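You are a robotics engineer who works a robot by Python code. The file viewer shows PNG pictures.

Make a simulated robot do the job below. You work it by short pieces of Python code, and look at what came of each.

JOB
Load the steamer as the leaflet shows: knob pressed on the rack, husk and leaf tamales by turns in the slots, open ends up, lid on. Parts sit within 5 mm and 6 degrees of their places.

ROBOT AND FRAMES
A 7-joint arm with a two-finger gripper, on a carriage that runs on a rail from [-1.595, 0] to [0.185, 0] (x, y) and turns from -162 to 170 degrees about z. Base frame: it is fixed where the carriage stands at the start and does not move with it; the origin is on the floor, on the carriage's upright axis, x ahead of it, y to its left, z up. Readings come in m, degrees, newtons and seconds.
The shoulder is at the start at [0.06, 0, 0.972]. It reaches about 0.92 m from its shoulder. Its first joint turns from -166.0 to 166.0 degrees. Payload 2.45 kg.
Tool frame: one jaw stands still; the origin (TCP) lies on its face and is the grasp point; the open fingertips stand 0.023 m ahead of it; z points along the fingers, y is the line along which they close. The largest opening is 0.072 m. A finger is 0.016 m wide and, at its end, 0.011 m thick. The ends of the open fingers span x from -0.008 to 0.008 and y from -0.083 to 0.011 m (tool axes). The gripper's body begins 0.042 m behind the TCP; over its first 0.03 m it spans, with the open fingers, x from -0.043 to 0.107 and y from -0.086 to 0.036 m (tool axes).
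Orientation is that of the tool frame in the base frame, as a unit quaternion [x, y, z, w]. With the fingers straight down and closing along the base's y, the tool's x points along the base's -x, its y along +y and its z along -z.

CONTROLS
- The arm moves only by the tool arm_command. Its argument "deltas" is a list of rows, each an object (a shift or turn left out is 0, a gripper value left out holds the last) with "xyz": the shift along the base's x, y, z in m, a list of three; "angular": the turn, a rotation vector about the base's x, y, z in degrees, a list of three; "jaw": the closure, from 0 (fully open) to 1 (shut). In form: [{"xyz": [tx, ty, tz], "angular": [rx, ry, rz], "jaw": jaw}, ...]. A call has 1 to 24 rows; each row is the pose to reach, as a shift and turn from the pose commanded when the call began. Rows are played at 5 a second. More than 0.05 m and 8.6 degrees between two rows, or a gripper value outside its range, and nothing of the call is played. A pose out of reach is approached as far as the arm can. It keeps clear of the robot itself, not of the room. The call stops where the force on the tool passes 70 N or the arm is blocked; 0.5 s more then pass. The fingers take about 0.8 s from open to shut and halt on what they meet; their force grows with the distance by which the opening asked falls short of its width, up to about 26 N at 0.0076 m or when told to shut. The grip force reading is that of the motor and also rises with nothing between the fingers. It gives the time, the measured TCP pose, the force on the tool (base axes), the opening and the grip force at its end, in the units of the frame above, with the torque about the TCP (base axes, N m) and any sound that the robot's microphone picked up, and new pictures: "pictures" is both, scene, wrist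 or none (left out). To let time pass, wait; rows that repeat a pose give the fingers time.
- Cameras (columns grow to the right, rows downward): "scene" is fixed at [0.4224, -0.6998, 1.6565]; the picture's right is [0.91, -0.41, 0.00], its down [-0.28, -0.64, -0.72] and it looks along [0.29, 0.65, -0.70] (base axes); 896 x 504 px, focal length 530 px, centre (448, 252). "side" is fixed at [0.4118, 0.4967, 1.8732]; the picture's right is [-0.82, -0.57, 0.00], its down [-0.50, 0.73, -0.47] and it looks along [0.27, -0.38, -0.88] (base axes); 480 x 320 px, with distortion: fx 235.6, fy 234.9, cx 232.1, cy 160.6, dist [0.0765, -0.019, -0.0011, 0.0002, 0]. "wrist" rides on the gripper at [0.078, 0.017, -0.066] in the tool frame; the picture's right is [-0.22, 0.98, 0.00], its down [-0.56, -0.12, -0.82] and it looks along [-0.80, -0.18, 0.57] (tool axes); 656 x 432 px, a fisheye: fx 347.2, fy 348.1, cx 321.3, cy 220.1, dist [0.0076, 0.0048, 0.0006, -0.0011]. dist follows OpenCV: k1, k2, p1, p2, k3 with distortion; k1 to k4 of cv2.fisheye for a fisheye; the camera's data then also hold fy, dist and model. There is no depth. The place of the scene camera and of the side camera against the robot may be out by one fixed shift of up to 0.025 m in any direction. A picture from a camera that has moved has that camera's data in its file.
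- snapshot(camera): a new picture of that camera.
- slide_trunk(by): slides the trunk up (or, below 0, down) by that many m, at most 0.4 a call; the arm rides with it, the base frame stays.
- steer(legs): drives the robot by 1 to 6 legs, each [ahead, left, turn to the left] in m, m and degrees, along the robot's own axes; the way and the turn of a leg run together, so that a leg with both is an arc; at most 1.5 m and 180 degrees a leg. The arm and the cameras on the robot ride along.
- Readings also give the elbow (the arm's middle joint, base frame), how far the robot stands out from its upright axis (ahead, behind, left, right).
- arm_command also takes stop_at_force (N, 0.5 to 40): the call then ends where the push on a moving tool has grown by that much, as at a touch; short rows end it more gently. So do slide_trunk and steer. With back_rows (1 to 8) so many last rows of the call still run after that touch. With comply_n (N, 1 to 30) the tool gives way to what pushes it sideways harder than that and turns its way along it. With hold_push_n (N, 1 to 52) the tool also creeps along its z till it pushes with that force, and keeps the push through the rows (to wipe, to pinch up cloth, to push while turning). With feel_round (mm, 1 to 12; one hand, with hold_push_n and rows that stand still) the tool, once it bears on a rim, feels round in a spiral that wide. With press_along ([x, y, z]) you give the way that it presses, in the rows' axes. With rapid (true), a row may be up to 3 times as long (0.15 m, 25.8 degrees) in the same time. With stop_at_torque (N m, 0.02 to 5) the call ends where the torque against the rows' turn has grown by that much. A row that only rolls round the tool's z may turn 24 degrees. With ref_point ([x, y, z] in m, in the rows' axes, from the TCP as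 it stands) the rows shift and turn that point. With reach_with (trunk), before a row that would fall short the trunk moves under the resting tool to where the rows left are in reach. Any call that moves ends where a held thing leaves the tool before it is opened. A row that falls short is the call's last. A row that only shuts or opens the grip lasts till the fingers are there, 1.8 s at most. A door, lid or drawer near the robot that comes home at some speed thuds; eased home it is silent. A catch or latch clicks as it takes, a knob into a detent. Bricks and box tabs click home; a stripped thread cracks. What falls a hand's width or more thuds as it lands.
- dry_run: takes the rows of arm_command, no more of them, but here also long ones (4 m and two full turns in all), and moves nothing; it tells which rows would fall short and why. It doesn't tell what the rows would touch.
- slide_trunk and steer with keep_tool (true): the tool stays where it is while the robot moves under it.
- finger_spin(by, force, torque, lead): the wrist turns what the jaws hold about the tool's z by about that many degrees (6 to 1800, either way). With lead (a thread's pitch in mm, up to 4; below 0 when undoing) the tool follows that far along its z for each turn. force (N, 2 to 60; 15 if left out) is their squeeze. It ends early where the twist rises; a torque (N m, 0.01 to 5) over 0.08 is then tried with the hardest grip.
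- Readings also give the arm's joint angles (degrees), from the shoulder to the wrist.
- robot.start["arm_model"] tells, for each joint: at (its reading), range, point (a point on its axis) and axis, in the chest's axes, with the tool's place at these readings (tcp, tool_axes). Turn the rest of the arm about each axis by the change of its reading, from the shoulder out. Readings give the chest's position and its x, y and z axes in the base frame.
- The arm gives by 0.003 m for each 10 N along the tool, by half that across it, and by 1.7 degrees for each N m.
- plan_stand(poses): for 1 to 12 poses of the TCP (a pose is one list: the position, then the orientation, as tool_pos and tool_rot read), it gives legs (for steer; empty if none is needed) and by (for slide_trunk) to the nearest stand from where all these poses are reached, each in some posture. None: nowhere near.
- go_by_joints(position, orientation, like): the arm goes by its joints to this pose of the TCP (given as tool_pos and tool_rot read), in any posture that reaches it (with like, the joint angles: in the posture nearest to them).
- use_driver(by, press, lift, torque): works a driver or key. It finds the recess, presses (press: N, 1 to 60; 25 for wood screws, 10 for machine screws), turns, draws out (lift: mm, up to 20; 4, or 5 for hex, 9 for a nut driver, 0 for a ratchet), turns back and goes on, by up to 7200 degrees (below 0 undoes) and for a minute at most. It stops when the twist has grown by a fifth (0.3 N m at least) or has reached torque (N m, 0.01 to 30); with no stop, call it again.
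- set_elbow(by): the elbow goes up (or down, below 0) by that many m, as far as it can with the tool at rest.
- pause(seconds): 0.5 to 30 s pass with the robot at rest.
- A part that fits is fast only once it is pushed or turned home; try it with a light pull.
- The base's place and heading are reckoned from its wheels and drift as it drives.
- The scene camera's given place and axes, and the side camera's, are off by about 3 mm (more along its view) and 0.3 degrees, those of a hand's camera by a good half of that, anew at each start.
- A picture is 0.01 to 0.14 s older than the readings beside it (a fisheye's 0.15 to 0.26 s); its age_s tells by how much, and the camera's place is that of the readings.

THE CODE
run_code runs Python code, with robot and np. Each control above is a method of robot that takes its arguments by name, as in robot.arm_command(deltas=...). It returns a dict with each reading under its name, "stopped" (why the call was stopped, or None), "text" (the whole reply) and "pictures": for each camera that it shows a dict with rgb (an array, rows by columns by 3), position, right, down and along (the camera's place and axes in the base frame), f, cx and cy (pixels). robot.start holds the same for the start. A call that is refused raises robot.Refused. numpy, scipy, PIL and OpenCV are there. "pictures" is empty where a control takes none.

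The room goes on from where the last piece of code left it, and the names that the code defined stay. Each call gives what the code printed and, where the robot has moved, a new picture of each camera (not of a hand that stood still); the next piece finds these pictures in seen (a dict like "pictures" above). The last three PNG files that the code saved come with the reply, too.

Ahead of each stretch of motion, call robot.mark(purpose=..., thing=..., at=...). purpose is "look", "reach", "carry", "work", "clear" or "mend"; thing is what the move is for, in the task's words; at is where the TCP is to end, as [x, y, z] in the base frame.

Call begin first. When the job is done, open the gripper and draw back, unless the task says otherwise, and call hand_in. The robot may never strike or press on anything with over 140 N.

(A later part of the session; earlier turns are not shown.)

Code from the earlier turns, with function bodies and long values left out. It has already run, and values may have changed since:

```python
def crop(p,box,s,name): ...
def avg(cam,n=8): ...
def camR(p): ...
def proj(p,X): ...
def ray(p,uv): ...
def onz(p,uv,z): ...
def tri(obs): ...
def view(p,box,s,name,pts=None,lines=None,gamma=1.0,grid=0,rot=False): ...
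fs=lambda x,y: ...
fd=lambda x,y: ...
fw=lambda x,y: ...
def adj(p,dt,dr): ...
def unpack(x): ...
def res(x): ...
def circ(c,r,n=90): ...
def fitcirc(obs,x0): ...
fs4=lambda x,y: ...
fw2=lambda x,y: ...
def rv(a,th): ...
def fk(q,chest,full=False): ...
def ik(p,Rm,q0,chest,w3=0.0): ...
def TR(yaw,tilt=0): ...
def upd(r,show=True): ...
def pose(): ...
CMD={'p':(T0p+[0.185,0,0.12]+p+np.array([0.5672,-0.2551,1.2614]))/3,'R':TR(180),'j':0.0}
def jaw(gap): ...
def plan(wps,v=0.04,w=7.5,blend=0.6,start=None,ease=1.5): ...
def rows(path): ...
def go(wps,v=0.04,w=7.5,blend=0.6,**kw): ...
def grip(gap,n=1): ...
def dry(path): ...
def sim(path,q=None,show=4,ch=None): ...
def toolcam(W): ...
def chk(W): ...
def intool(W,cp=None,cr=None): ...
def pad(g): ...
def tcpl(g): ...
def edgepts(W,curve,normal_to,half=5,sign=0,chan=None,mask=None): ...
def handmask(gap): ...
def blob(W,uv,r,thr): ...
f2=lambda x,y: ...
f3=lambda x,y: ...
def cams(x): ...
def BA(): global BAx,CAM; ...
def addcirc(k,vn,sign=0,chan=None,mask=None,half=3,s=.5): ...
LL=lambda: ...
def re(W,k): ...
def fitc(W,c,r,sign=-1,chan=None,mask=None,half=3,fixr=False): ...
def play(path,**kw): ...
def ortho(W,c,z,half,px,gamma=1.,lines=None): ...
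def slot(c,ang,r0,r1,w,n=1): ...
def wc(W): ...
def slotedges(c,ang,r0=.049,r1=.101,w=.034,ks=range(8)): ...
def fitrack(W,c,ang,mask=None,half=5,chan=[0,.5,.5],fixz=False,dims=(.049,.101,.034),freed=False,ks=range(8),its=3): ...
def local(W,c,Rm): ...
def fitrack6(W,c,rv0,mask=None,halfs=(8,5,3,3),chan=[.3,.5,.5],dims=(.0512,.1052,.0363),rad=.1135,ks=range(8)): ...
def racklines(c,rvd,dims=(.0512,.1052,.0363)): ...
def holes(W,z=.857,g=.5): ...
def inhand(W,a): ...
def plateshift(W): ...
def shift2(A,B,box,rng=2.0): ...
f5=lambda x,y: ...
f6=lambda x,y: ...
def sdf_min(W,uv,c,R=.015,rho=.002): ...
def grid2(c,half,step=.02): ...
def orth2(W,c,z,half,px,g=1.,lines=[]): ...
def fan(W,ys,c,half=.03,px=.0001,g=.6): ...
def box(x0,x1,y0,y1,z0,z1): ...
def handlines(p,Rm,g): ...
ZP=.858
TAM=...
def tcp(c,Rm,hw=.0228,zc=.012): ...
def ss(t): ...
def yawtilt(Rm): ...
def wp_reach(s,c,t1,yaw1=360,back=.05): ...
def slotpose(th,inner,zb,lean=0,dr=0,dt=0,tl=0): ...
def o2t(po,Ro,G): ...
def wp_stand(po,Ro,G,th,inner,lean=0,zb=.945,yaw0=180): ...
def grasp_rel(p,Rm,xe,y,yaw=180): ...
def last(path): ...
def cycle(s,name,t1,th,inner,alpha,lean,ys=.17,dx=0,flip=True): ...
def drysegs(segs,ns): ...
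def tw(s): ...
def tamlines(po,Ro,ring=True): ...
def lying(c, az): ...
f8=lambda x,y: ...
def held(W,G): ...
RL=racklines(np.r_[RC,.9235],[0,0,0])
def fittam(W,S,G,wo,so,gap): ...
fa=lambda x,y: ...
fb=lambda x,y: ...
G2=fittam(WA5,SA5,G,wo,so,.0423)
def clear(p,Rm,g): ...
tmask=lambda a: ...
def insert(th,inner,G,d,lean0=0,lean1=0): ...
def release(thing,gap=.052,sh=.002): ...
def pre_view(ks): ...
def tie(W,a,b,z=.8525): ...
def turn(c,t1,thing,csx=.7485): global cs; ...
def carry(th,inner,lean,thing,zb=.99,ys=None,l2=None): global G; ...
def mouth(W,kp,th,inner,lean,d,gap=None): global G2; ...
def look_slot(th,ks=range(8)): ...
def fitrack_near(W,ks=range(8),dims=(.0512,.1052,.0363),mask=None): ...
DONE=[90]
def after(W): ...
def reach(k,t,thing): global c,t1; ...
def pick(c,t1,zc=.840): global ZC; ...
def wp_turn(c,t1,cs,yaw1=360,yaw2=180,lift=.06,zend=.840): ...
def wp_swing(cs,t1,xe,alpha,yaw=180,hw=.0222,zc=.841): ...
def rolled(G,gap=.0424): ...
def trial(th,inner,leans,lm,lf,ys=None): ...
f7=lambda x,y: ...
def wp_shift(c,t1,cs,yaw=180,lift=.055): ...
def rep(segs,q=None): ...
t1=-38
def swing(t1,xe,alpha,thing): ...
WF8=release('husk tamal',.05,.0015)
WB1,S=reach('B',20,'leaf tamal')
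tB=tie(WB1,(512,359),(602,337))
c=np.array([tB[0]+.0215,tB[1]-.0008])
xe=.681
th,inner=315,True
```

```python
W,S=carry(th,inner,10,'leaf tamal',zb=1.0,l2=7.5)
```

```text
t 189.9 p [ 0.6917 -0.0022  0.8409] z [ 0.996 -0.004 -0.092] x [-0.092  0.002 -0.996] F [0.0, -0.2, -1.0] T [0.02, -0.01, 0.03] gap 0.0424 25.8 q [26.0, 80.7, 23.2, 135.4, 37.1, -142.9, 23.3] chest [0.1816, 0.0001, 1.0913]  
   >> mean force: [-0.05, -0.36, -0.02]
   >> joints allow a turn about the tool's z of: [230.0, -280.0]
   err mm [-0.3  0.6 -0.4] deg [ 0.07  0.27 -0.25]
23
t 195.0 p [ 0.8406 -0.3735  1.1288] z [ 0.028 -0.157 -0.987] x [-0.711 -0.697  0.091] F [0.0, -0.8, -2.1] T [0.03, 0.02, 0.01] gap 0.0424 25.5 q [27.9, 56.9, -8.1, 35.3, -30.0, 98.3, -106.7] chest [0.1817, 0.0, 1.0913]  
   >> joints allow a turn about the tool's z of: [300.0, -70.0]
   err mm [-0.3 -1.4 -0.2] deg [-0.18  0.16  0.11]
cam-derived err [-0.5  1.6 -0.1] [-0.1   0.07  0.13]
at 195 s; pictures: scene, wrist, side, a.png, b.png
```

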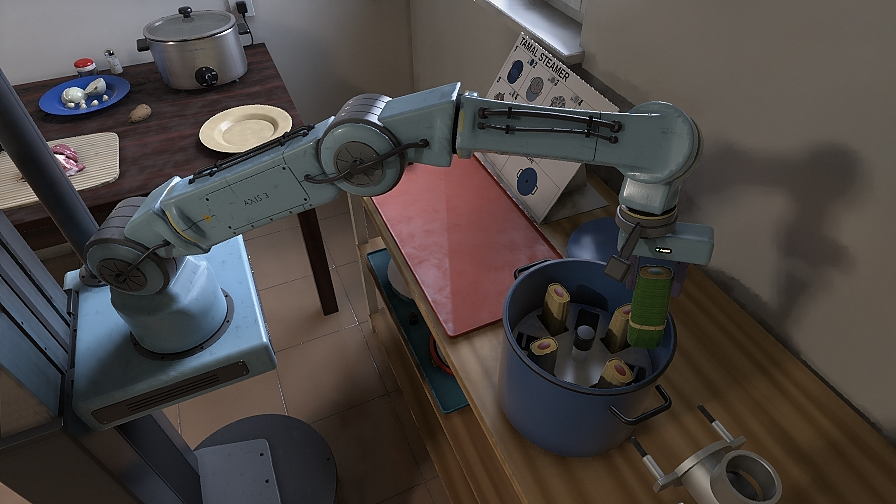

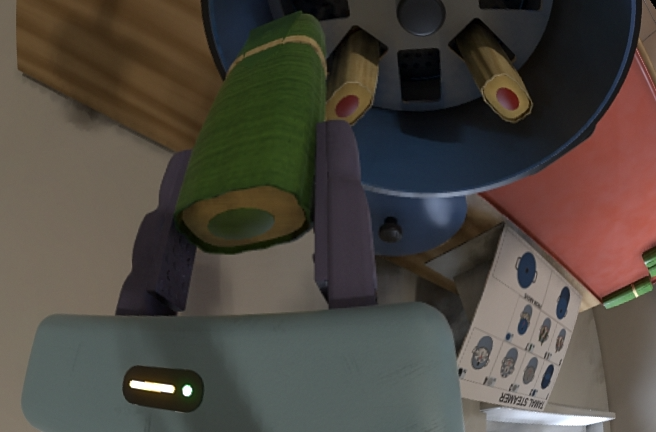

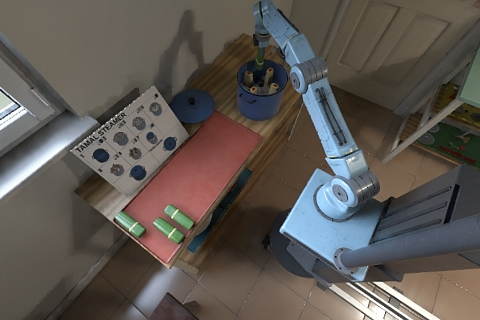

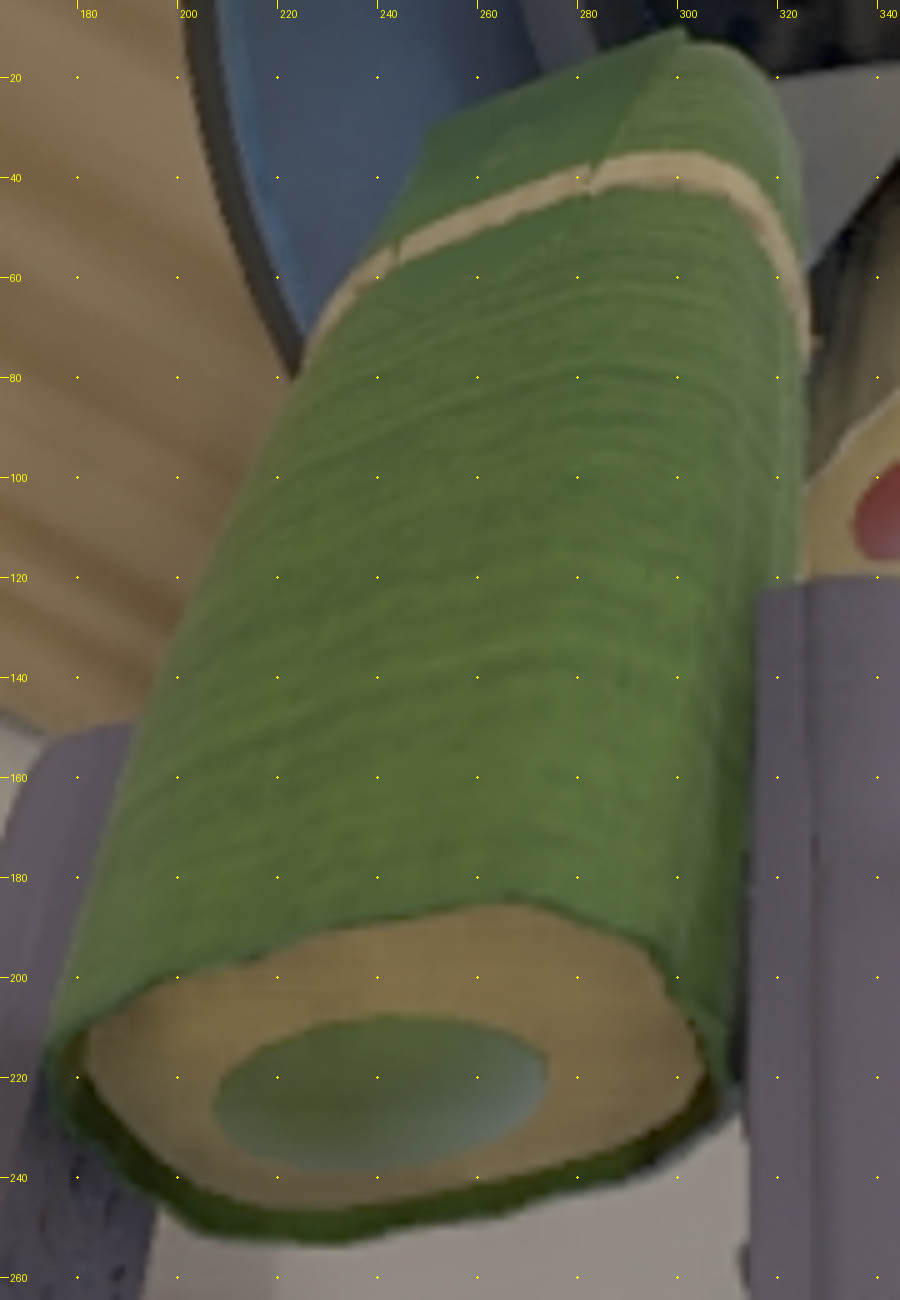

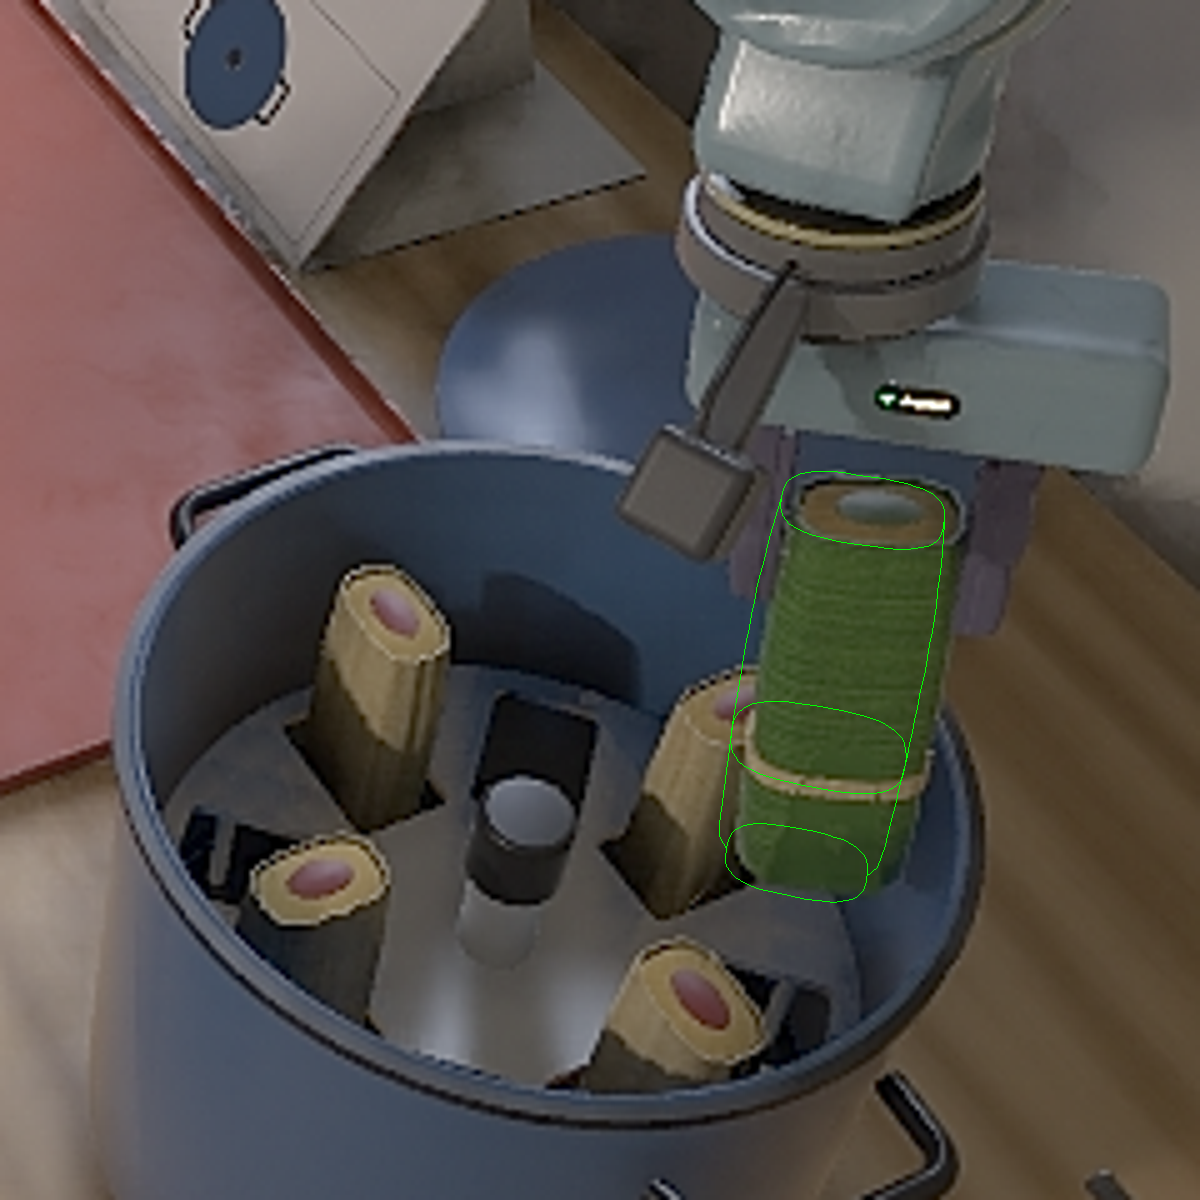

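```python
W=mouth(W,[(683,29),(427,127),(591,180),(396,250),(380,1093)],th,inner,4.5,[-.001,.001])
```

```text
shift [-1.3 -1.9 -1.5] rot [ 1.2  0.2 -7.6] px [1.  0.3] end moved [-1.  -3.3 -1.4] res [ 2.2 -1.  -2.4  1.1  2.1 -1.3 -1.3  1.4  0.3 -0.4]
clear (np.float64(3.0), np.float64(7.7)) (np.float64(217.357795710819), np.float64(4.812527181478744))
every row is in reach
t 196.4 p [ 0.8447 -0.3738  1.061 ] z [-0.019 -0.101 -0.995] x [-0.794 -0.603  0.076] F [-0.2, -0.2, -1.6] T [0.04, 0.04, 0.0] gap 0.0424 25.7 q [28.2, 61.8, -8.0, 36.7, -27.1, 95.1, -98.1] chest [0.1816, 0.0001, 1.0913]  
   >> joints allow a turn about the tool's z of: [300.0, -80.0]
   err mm [-0.1  0.   0.4] deg [-0.13  0.1   0.18]
cam-derived err [-1.1  1.6  0.2] [-0.1   0.07  0.08]
rack [ 0.8097 -0.3449  0.9208 -0.3885] 36 0.08 end [ 0.8632 -0.3996  0.9312] dr,dt mm -0.8 -0.3 dxy [-0.8121  0.3699] axis [ 0.0544 -0.0571 -0.9969]
at 196 s; pictures: scene, wrist, side, a.png, b.png
```

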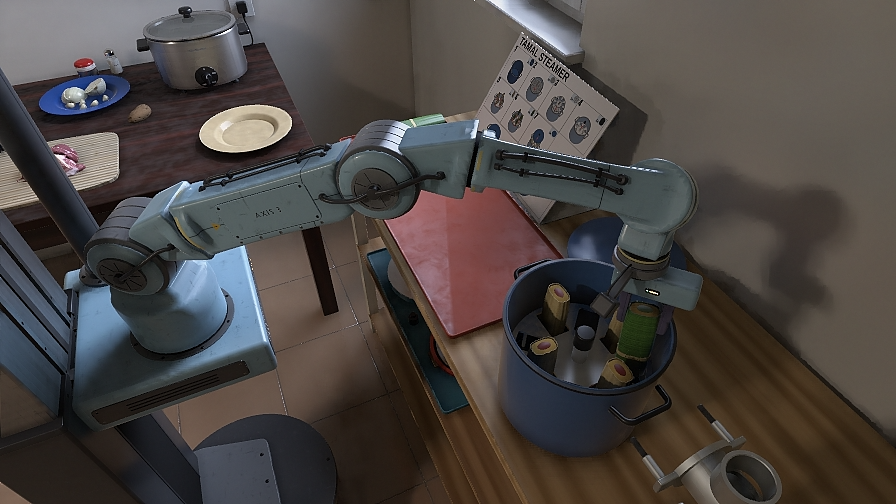

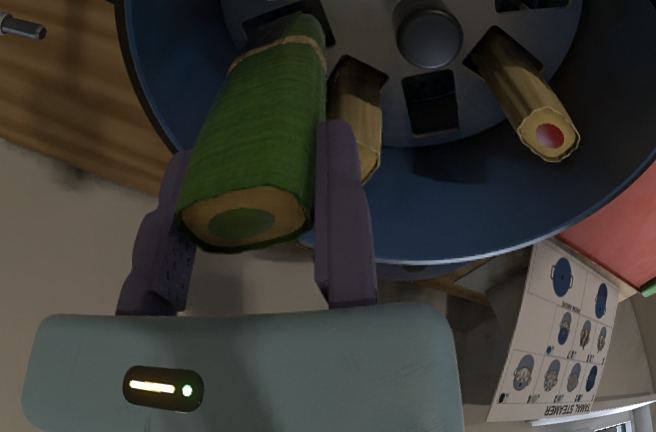

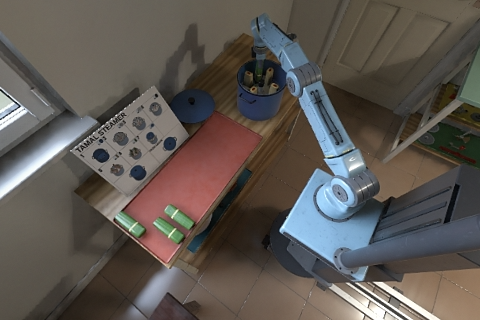

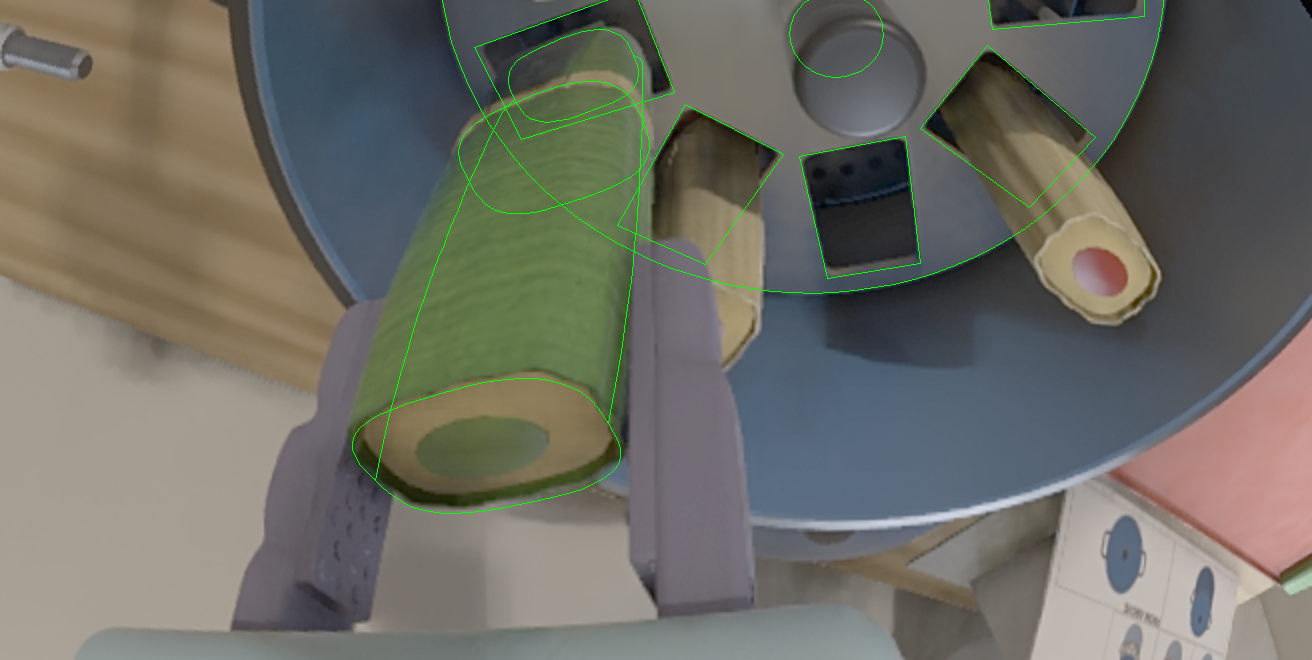

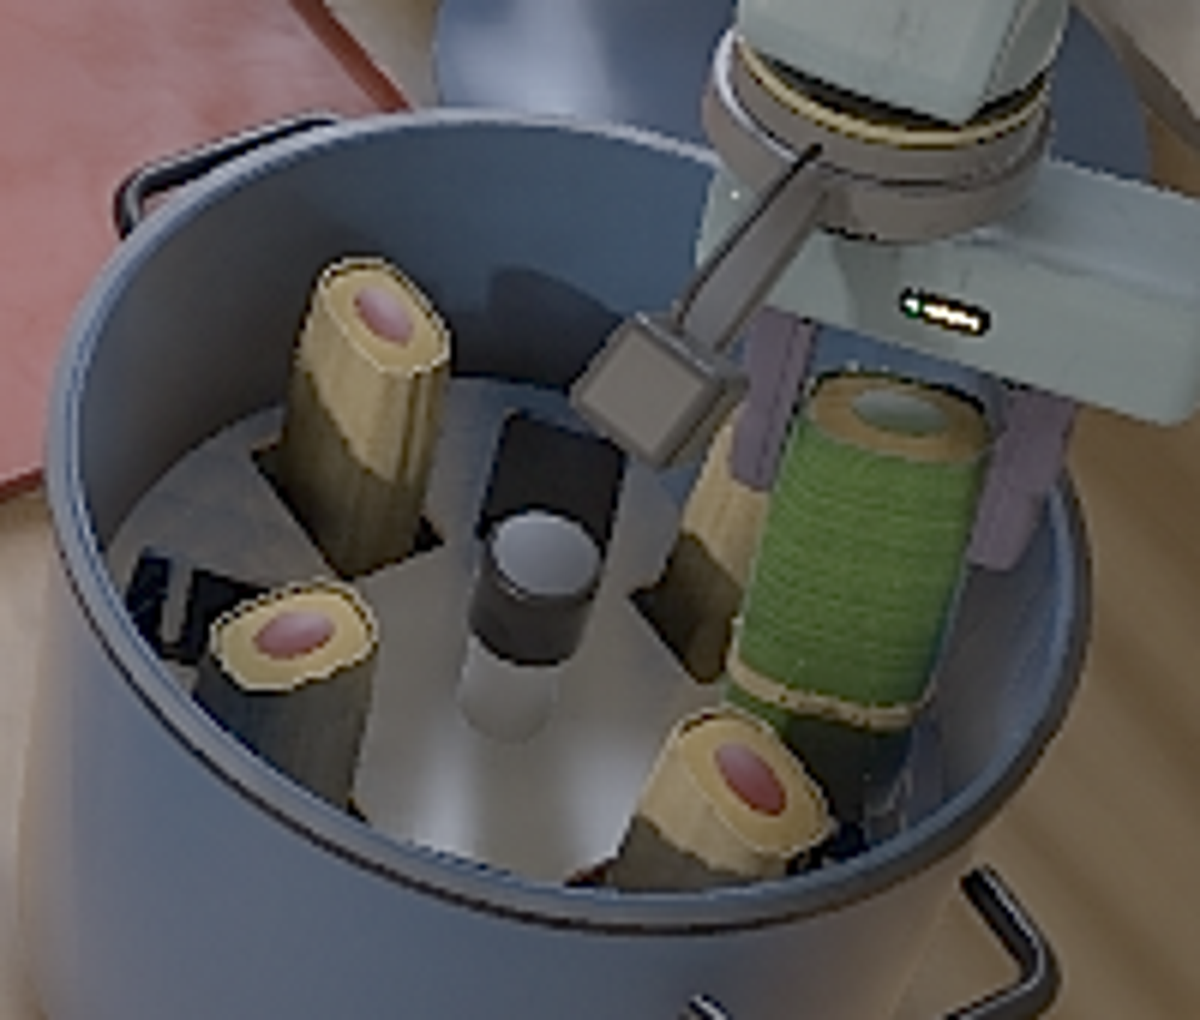

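```python
d=[-.0011,.0016]
p,Rm=o2t(*slotpose(th,inner,ZP,2.),G2); print(clear(p+np.r_[d,0],Rm,.0424), clear(p+np.r_[d,0],Rm,.046))
r=insert(th,inner,G2,d,4.5,2.); W=look_slot(th)
```

```text
(np.float64(8.0), np.float64(7.0)) (np.float64(4.5), np.float64(7.0))
t 200.6 p [ 0.8506 -0.3772  0.9881] z [-0.046 -0.075 -0.996] x [-0.792 -0.605  0.082] F [-0.1, -0.2, 0.5] T [-0.05, -0.01, 0.0] gap 0.0424 25.6 q [28.6, 68.6, -7.1, 34.6, -25.8, 91.9, -96.4] chest [0.1817, 0.0, 1.0912] STOP stopped in row 18: the force on the tool changed by as much as was asked; the commanded pose now lies on the row's line, as far along as the tool got
   >> joints allow a turn about the tool's z of: [290.0, -80.0]
   >> stopped in row 18: the force on the tool changed by as much as was asked; the commanded pose now lies on the row's line, as far along as the tool got
cam-derived err [ 0.1  3.2 -0.9] [-0.48 -0.12  0.16]
rack [ 0.8101 -0.3448  0.9232 -0.0462] 32 0.07 end [ 0.8663 -0.3998  0.8569] dr,dt mm -2.1 1.2 dxy [-0.6752  2.3259] axis [ 0.0268 -0.0329 -0.9991]
at 201 s; pictures: scene, wrist, side, a.png, b.png
```

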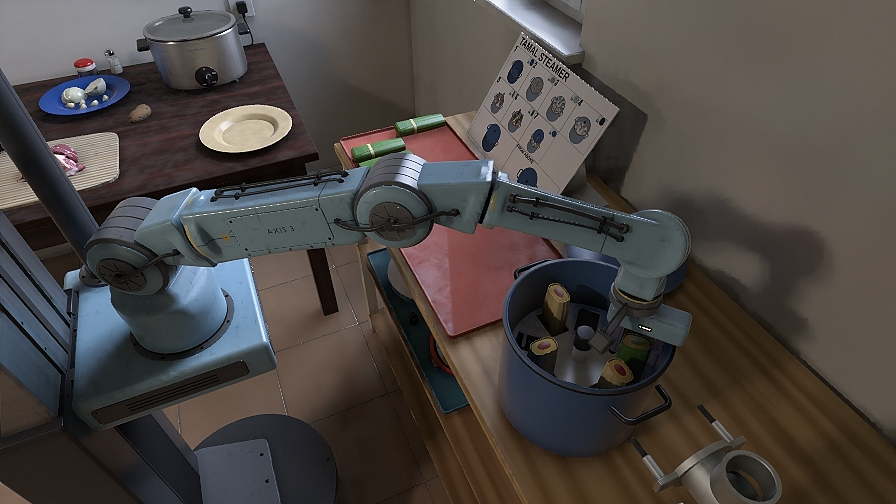

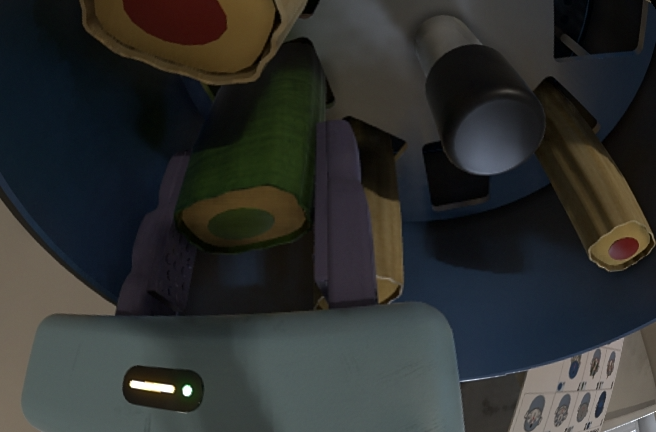

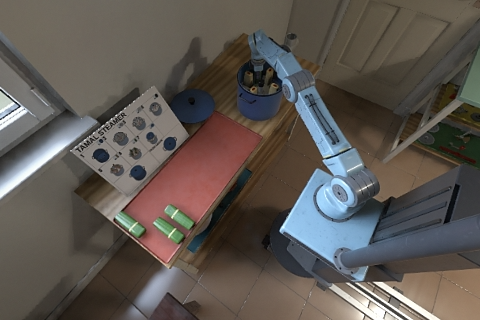

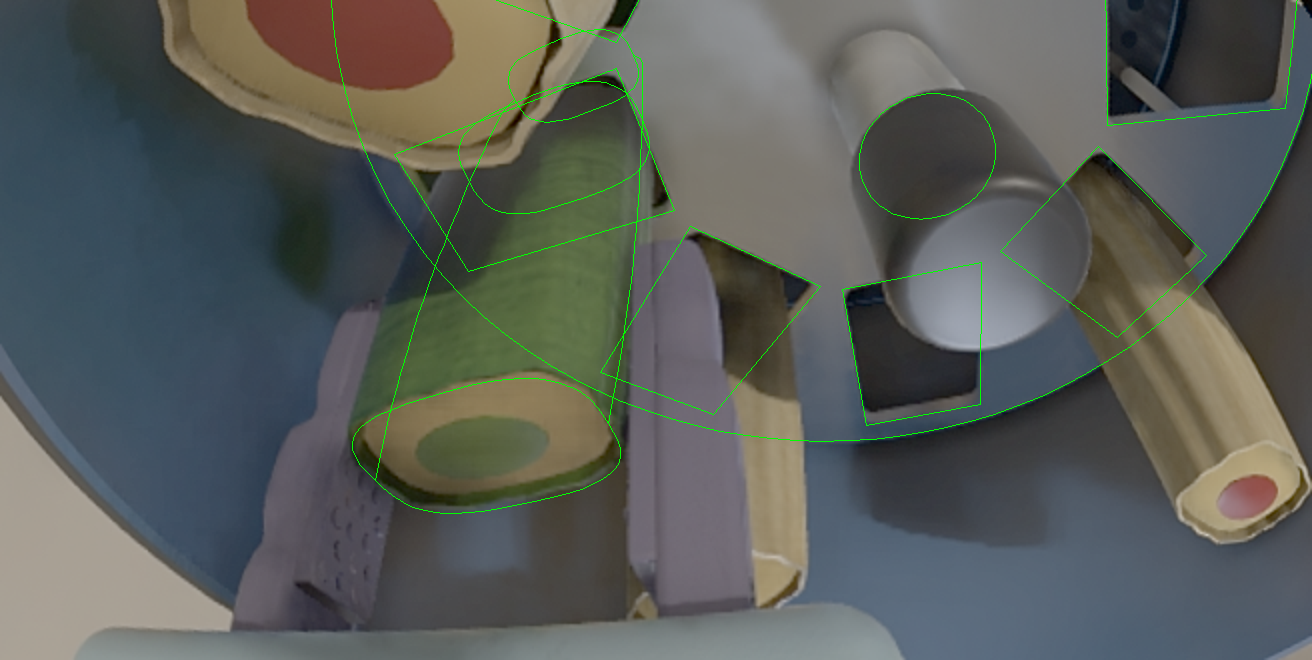

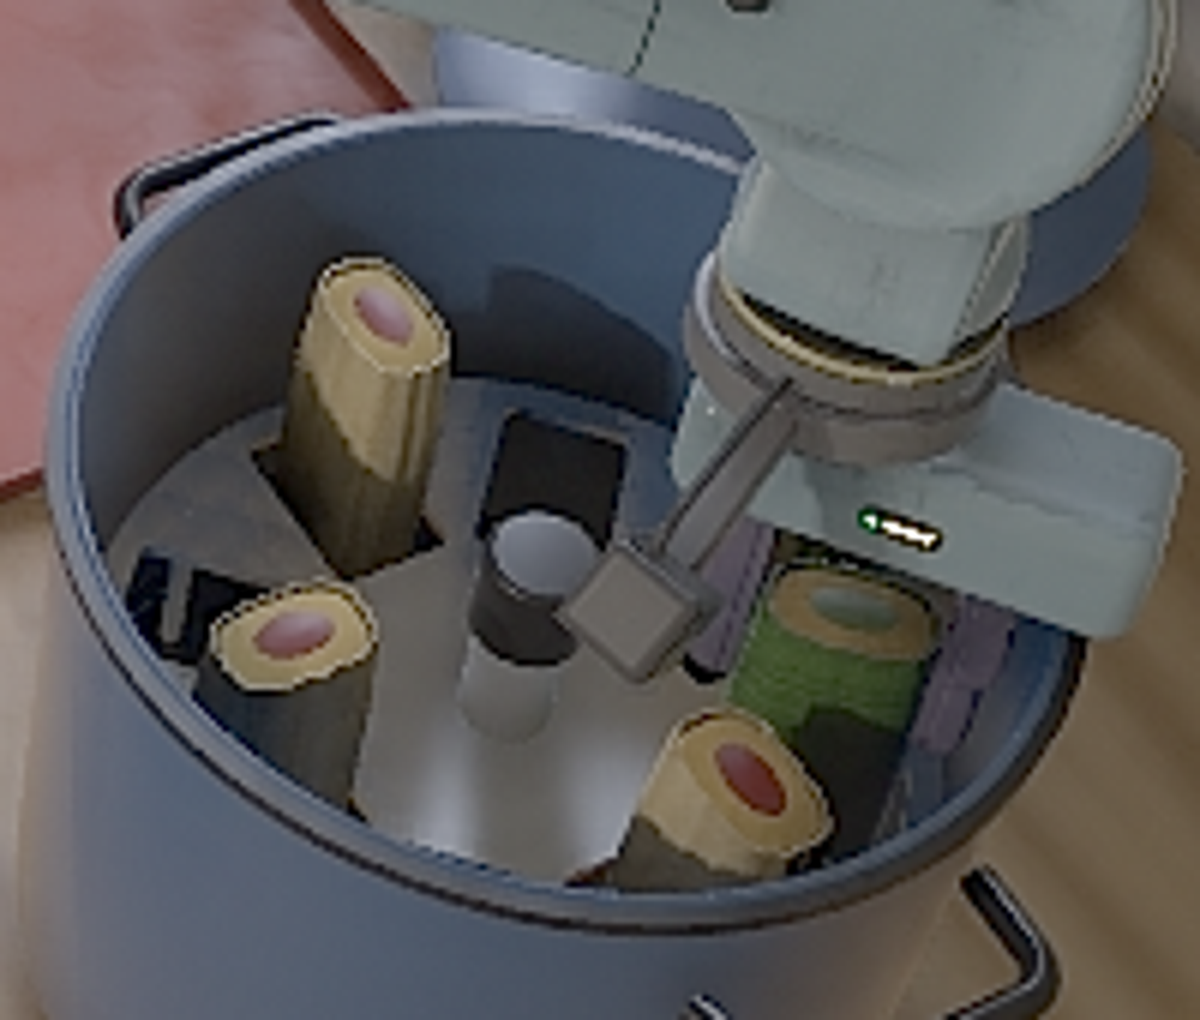

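```python
p0=CMD['p'].copy(); Rr=CMD['R']
t=robot.dry_run(deltas=rows(plan([(p0+[0,0,.062],Rr)],v=.028)))['text']; print(t); assert t.startswith('every')
W=release('leaf tamal',.046,.0005); DONE.append(th); after(W)
```

```text
every row is in reach
t 201.3 p [ 0.8495 -0.3789  0.9867] z [-0.049 -0.067 -0.997] x [-0.793 -0.604  0.08 ] F [-0.4, 0.8, -0.2] T [0.01, -0.02, -0.05] gap 0.0462 0.1 q [28.8, 69.1, -7.0, 33.7, -25.9, 92.9, -96.9] chest [0.1816, 0.0001, 1.0912]  
   >> joints allow a turn about the tool's z of: [290.0, -80.0]
   err mm [-0.9 -0.  -1.5] deg [0.05 0.08 0.08]
t 202.6 p [ 0.8486 -0.3782  1.0488] z [-0.049 -0.067 -0.997] x [-0.793 -0.604  0.08 ] F [-0.2, -0.3, -0.8] T [0.03, 0.01, 0.01] gap 0.0462 0.1 q [28.9, 68.4, -8.9, 24.3, -30.3, 106.4, -103.6] chest [0.1816, 0.0001, 1.0912]  
   >> joints allow a turn about the tool's z of: [290.0, -70.0]
   err mm [-1.5  0.3 -1.8] deg [0.05 0.08 0.08]
cam-derived err [-0.5  2.2 -1.8] [0.01 0.09 0.04]
at 203 s; pictures: scene, wrist, side, c.png
```

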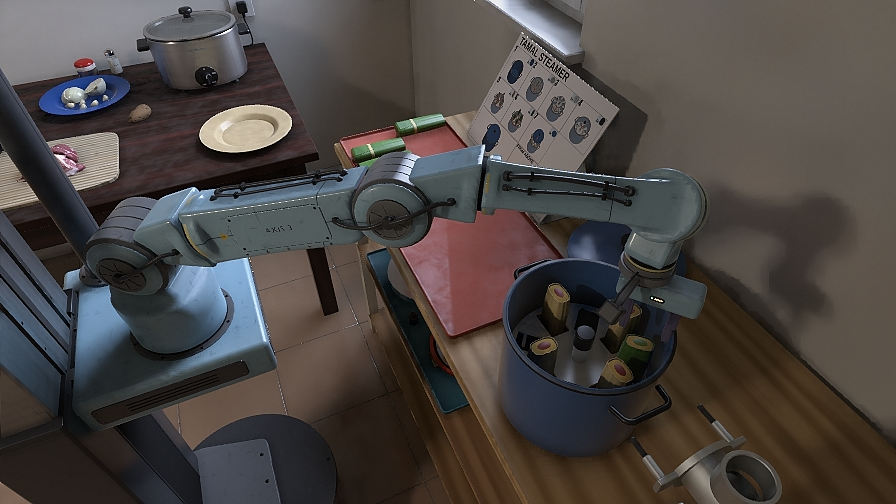

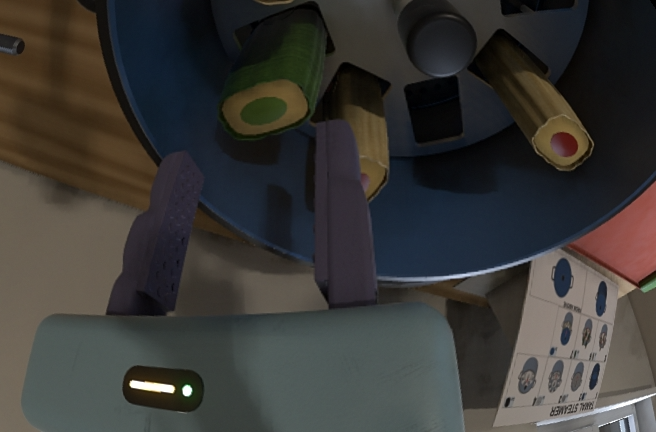

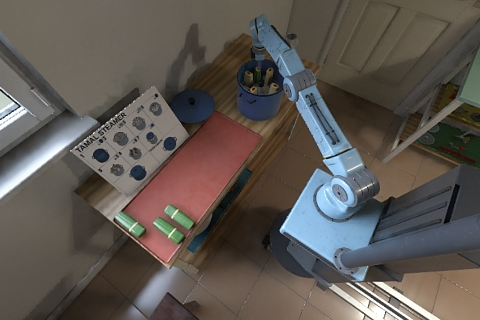

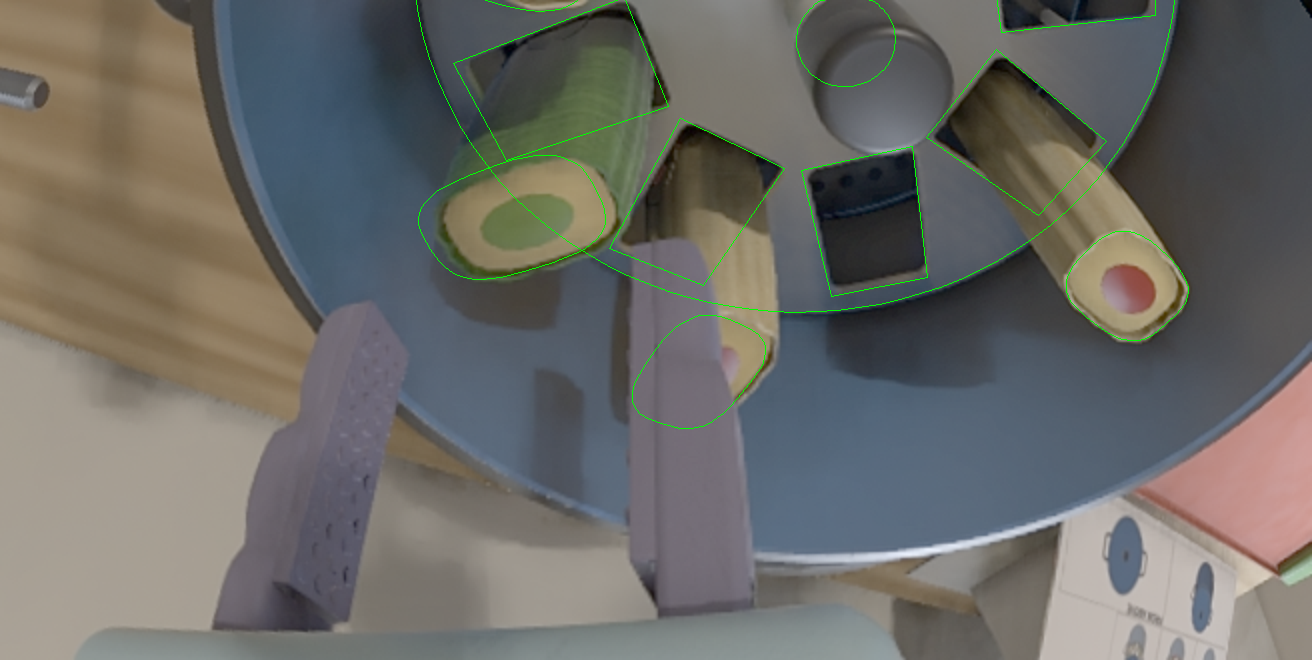

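```python
S=avg('scene',8); D=avg('side',8)
view(re(S,'S'),(500,250,690,410),7,'a.png',lines=[l for t in DONE for l in tamlines(*slotpose(t,False,.857))[-1:]]+RL,gamma=.6)
print(TAM)
view(re(D,'D'),(100,190,210,260),10,'b.png',lines=[l for k in 'ECH' for l in tamlines(*lying(TAM[k],180 if k!='C' else 0))])
```

```text
{'A': (0.7465, 0.329), 'B': (0.8955, 0.3295), 'C': (np.float64(0.7465844558950937), np.float64(0.40574331156254495)), 'D': (0.894, 0.401), 'E': (np.float64(0.7479382685734184), np.float64(0.4715440047272992)), 'F': (0.895, 0.4755), 'G': (0.7475, 0.542), 'H': (0.8955, 0.54)}
at 203 s; pictures: a.png, b.png
```

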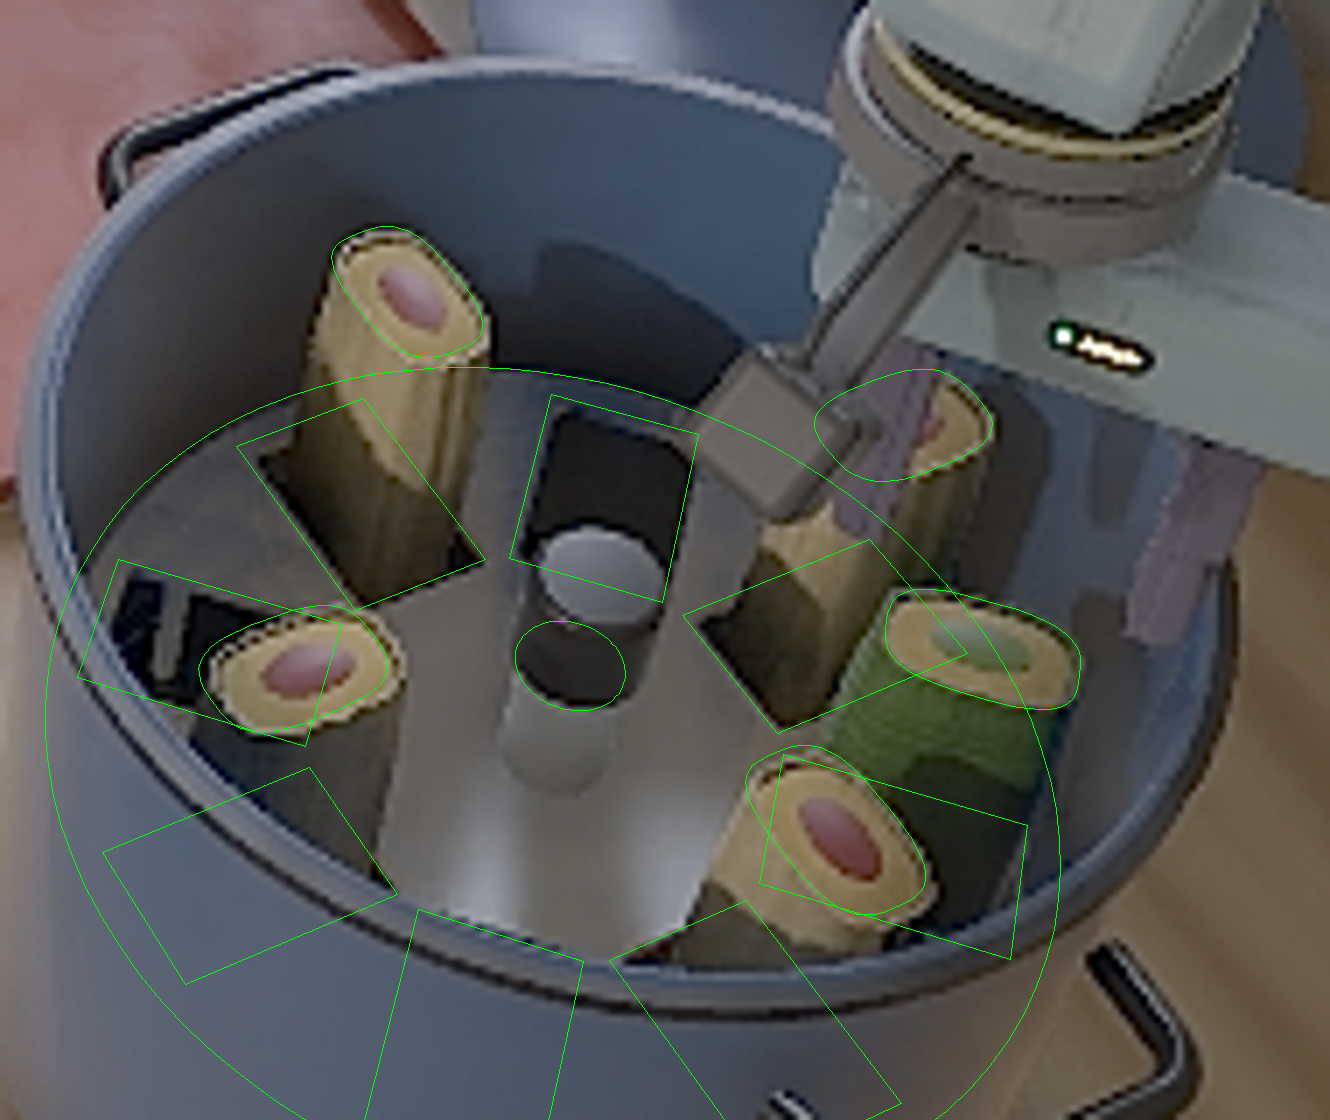

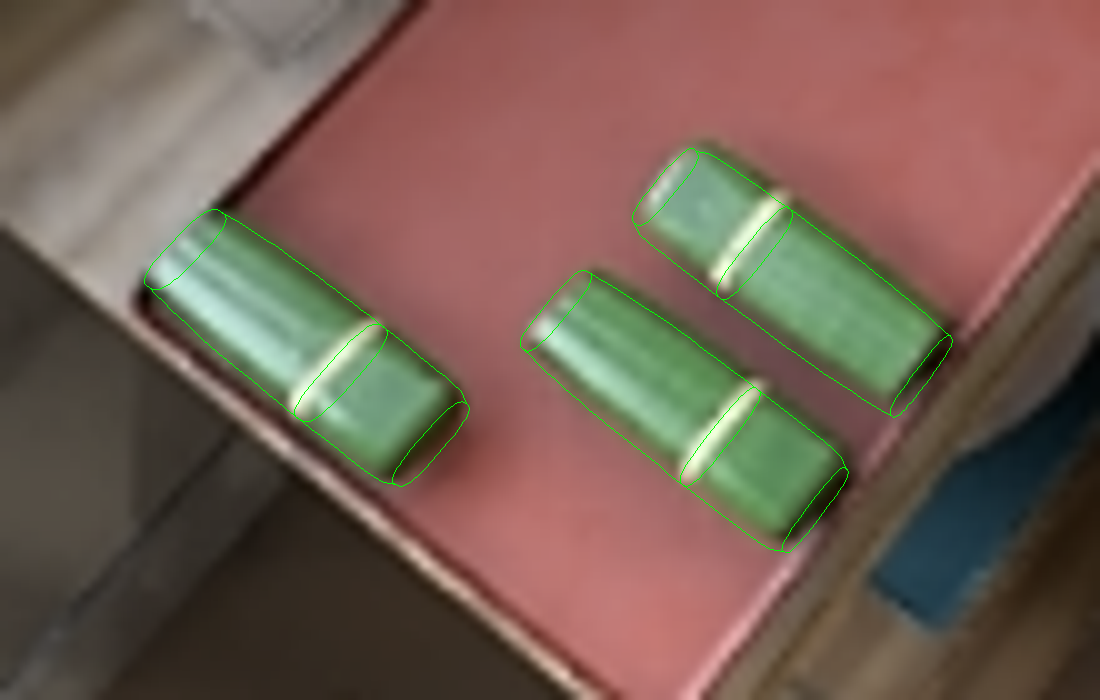

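```python
pa=plan(wp_reach(CMD,np.array(TAM['E']),8,back=.04),v=.045,w=8.5,ease=1.); rep([pa]); 
t=robot.dry_run(deltas=rows(pa[:24]))['text']; print(len(pa),t); assert t.startswith('every')
W,S=reach('E',8,'leaf tamal')
```

```text
21 end [ -32.   63.   22.   68.  -49.   58. -132.] min [  39.  -49.   44. -132.] max [ 105.  -25.   97. -101.] err 0.0 step 15.0
21 every row is in reach
23
t 207.7 p [0.7425 0.4461 0.8938] z [ 0.142  0.    -0.99 ] x [0.99  0.004 0.142] F [-0.9, -0.3, 0.1] T [-0.02, -0.02, 0.02] gap 0.057 0.1 q [-32.3, 64.0, 22.4, 67.0, -49.4, 57.9, -132.1] chest [0.1816, 0.0003, 1.0913]  
   >> joints allow a turn about the tool's z of: [360.0, -40.0]
   err mm [-2.1  1.8 -2. ] deg [-0.02 -0.14  0.23]
cam-derived err [ 0.6  2.6 -2.5] [ 0.12 -0.08  0.2 ]
at 208 s; pictures: scene, wrist, side, a.png, b.png
```

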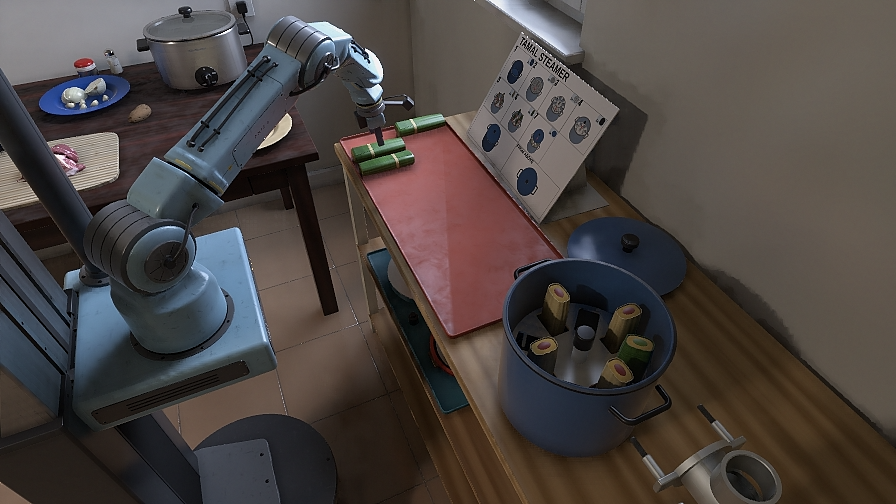

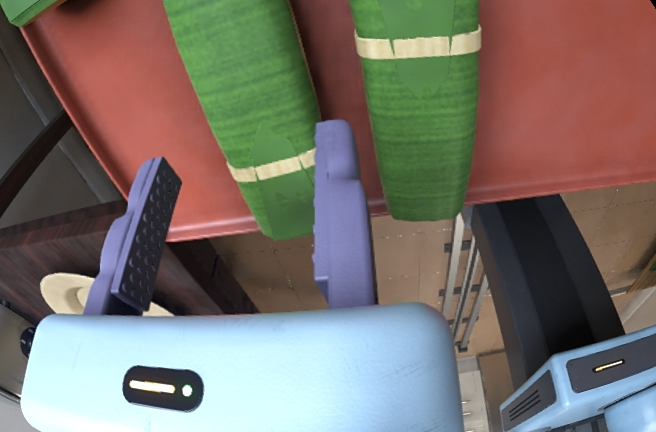

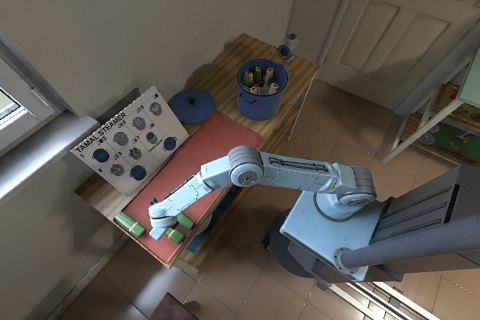

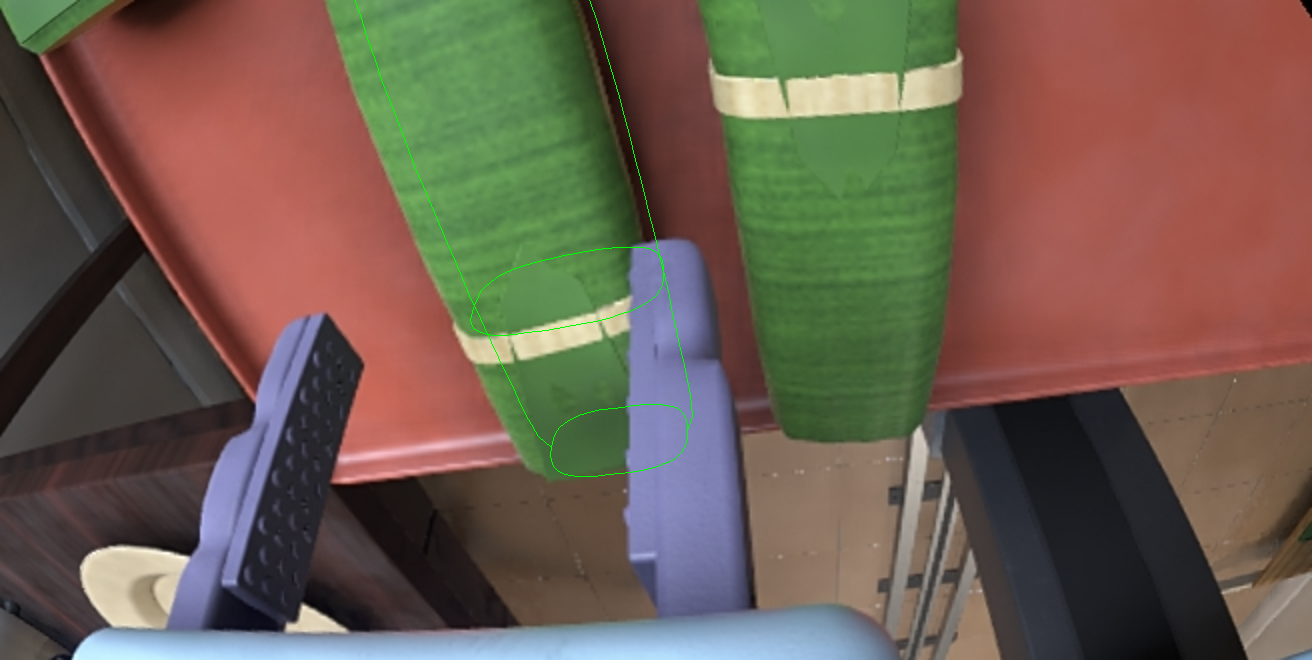

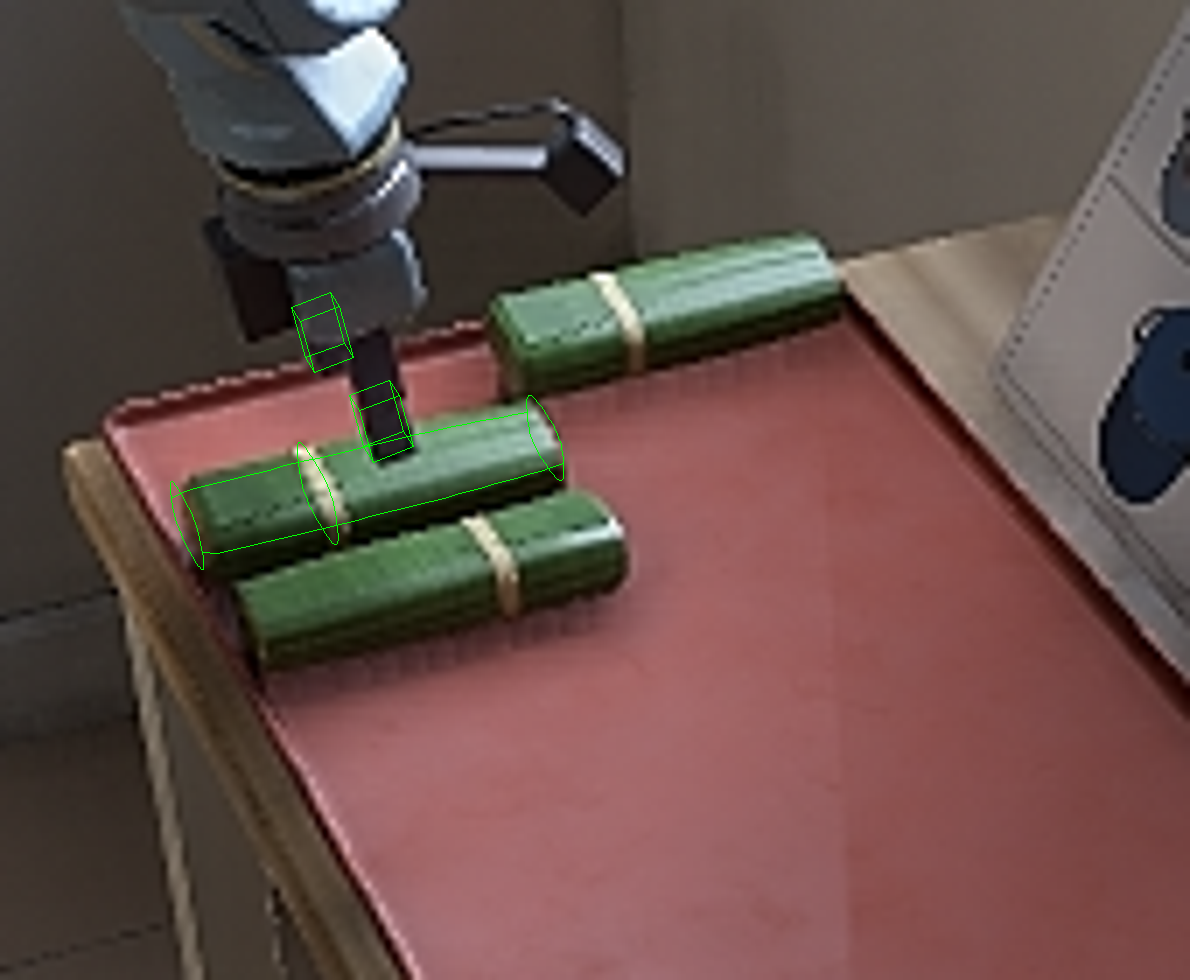

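```python
WE=W
t=tie(W,(512,348),(602,325)); tC=tie(W,(785,97),(901,92))
print(onz(wc(W),np.array([f3(850,442),f3(800,438),f3(900,438)]),.8515))
TAM['E']=(t[0]+.0205,t[1]); TAM['C']=(tC[0]-.0205,tC[1])
view(wc(W),(0,0,656,330),2,'a.png',lines=tamlines(*lying(TAM['E'],180))+tamlines(*lying(TAM['C'],0)))
print(TAM['E'],TAM['C'])
```

```text
tie [0.7253 0.4725 0.8525] w 0.0214
tie [0.7689 0.4086 0.8525] w 0.0206
[[0.6792 0.4096 0.8515]
 [0.6829 0.4224 0.8515]
 [0.6784 0.3965 0.8515]]
(np.float64(0.7458163914362955), np.float64(0.4724600044536952)) (np.float64(0.7483939261954768), np.float64(0.4085601408995736))
at 208 s; pictures: a.png
```

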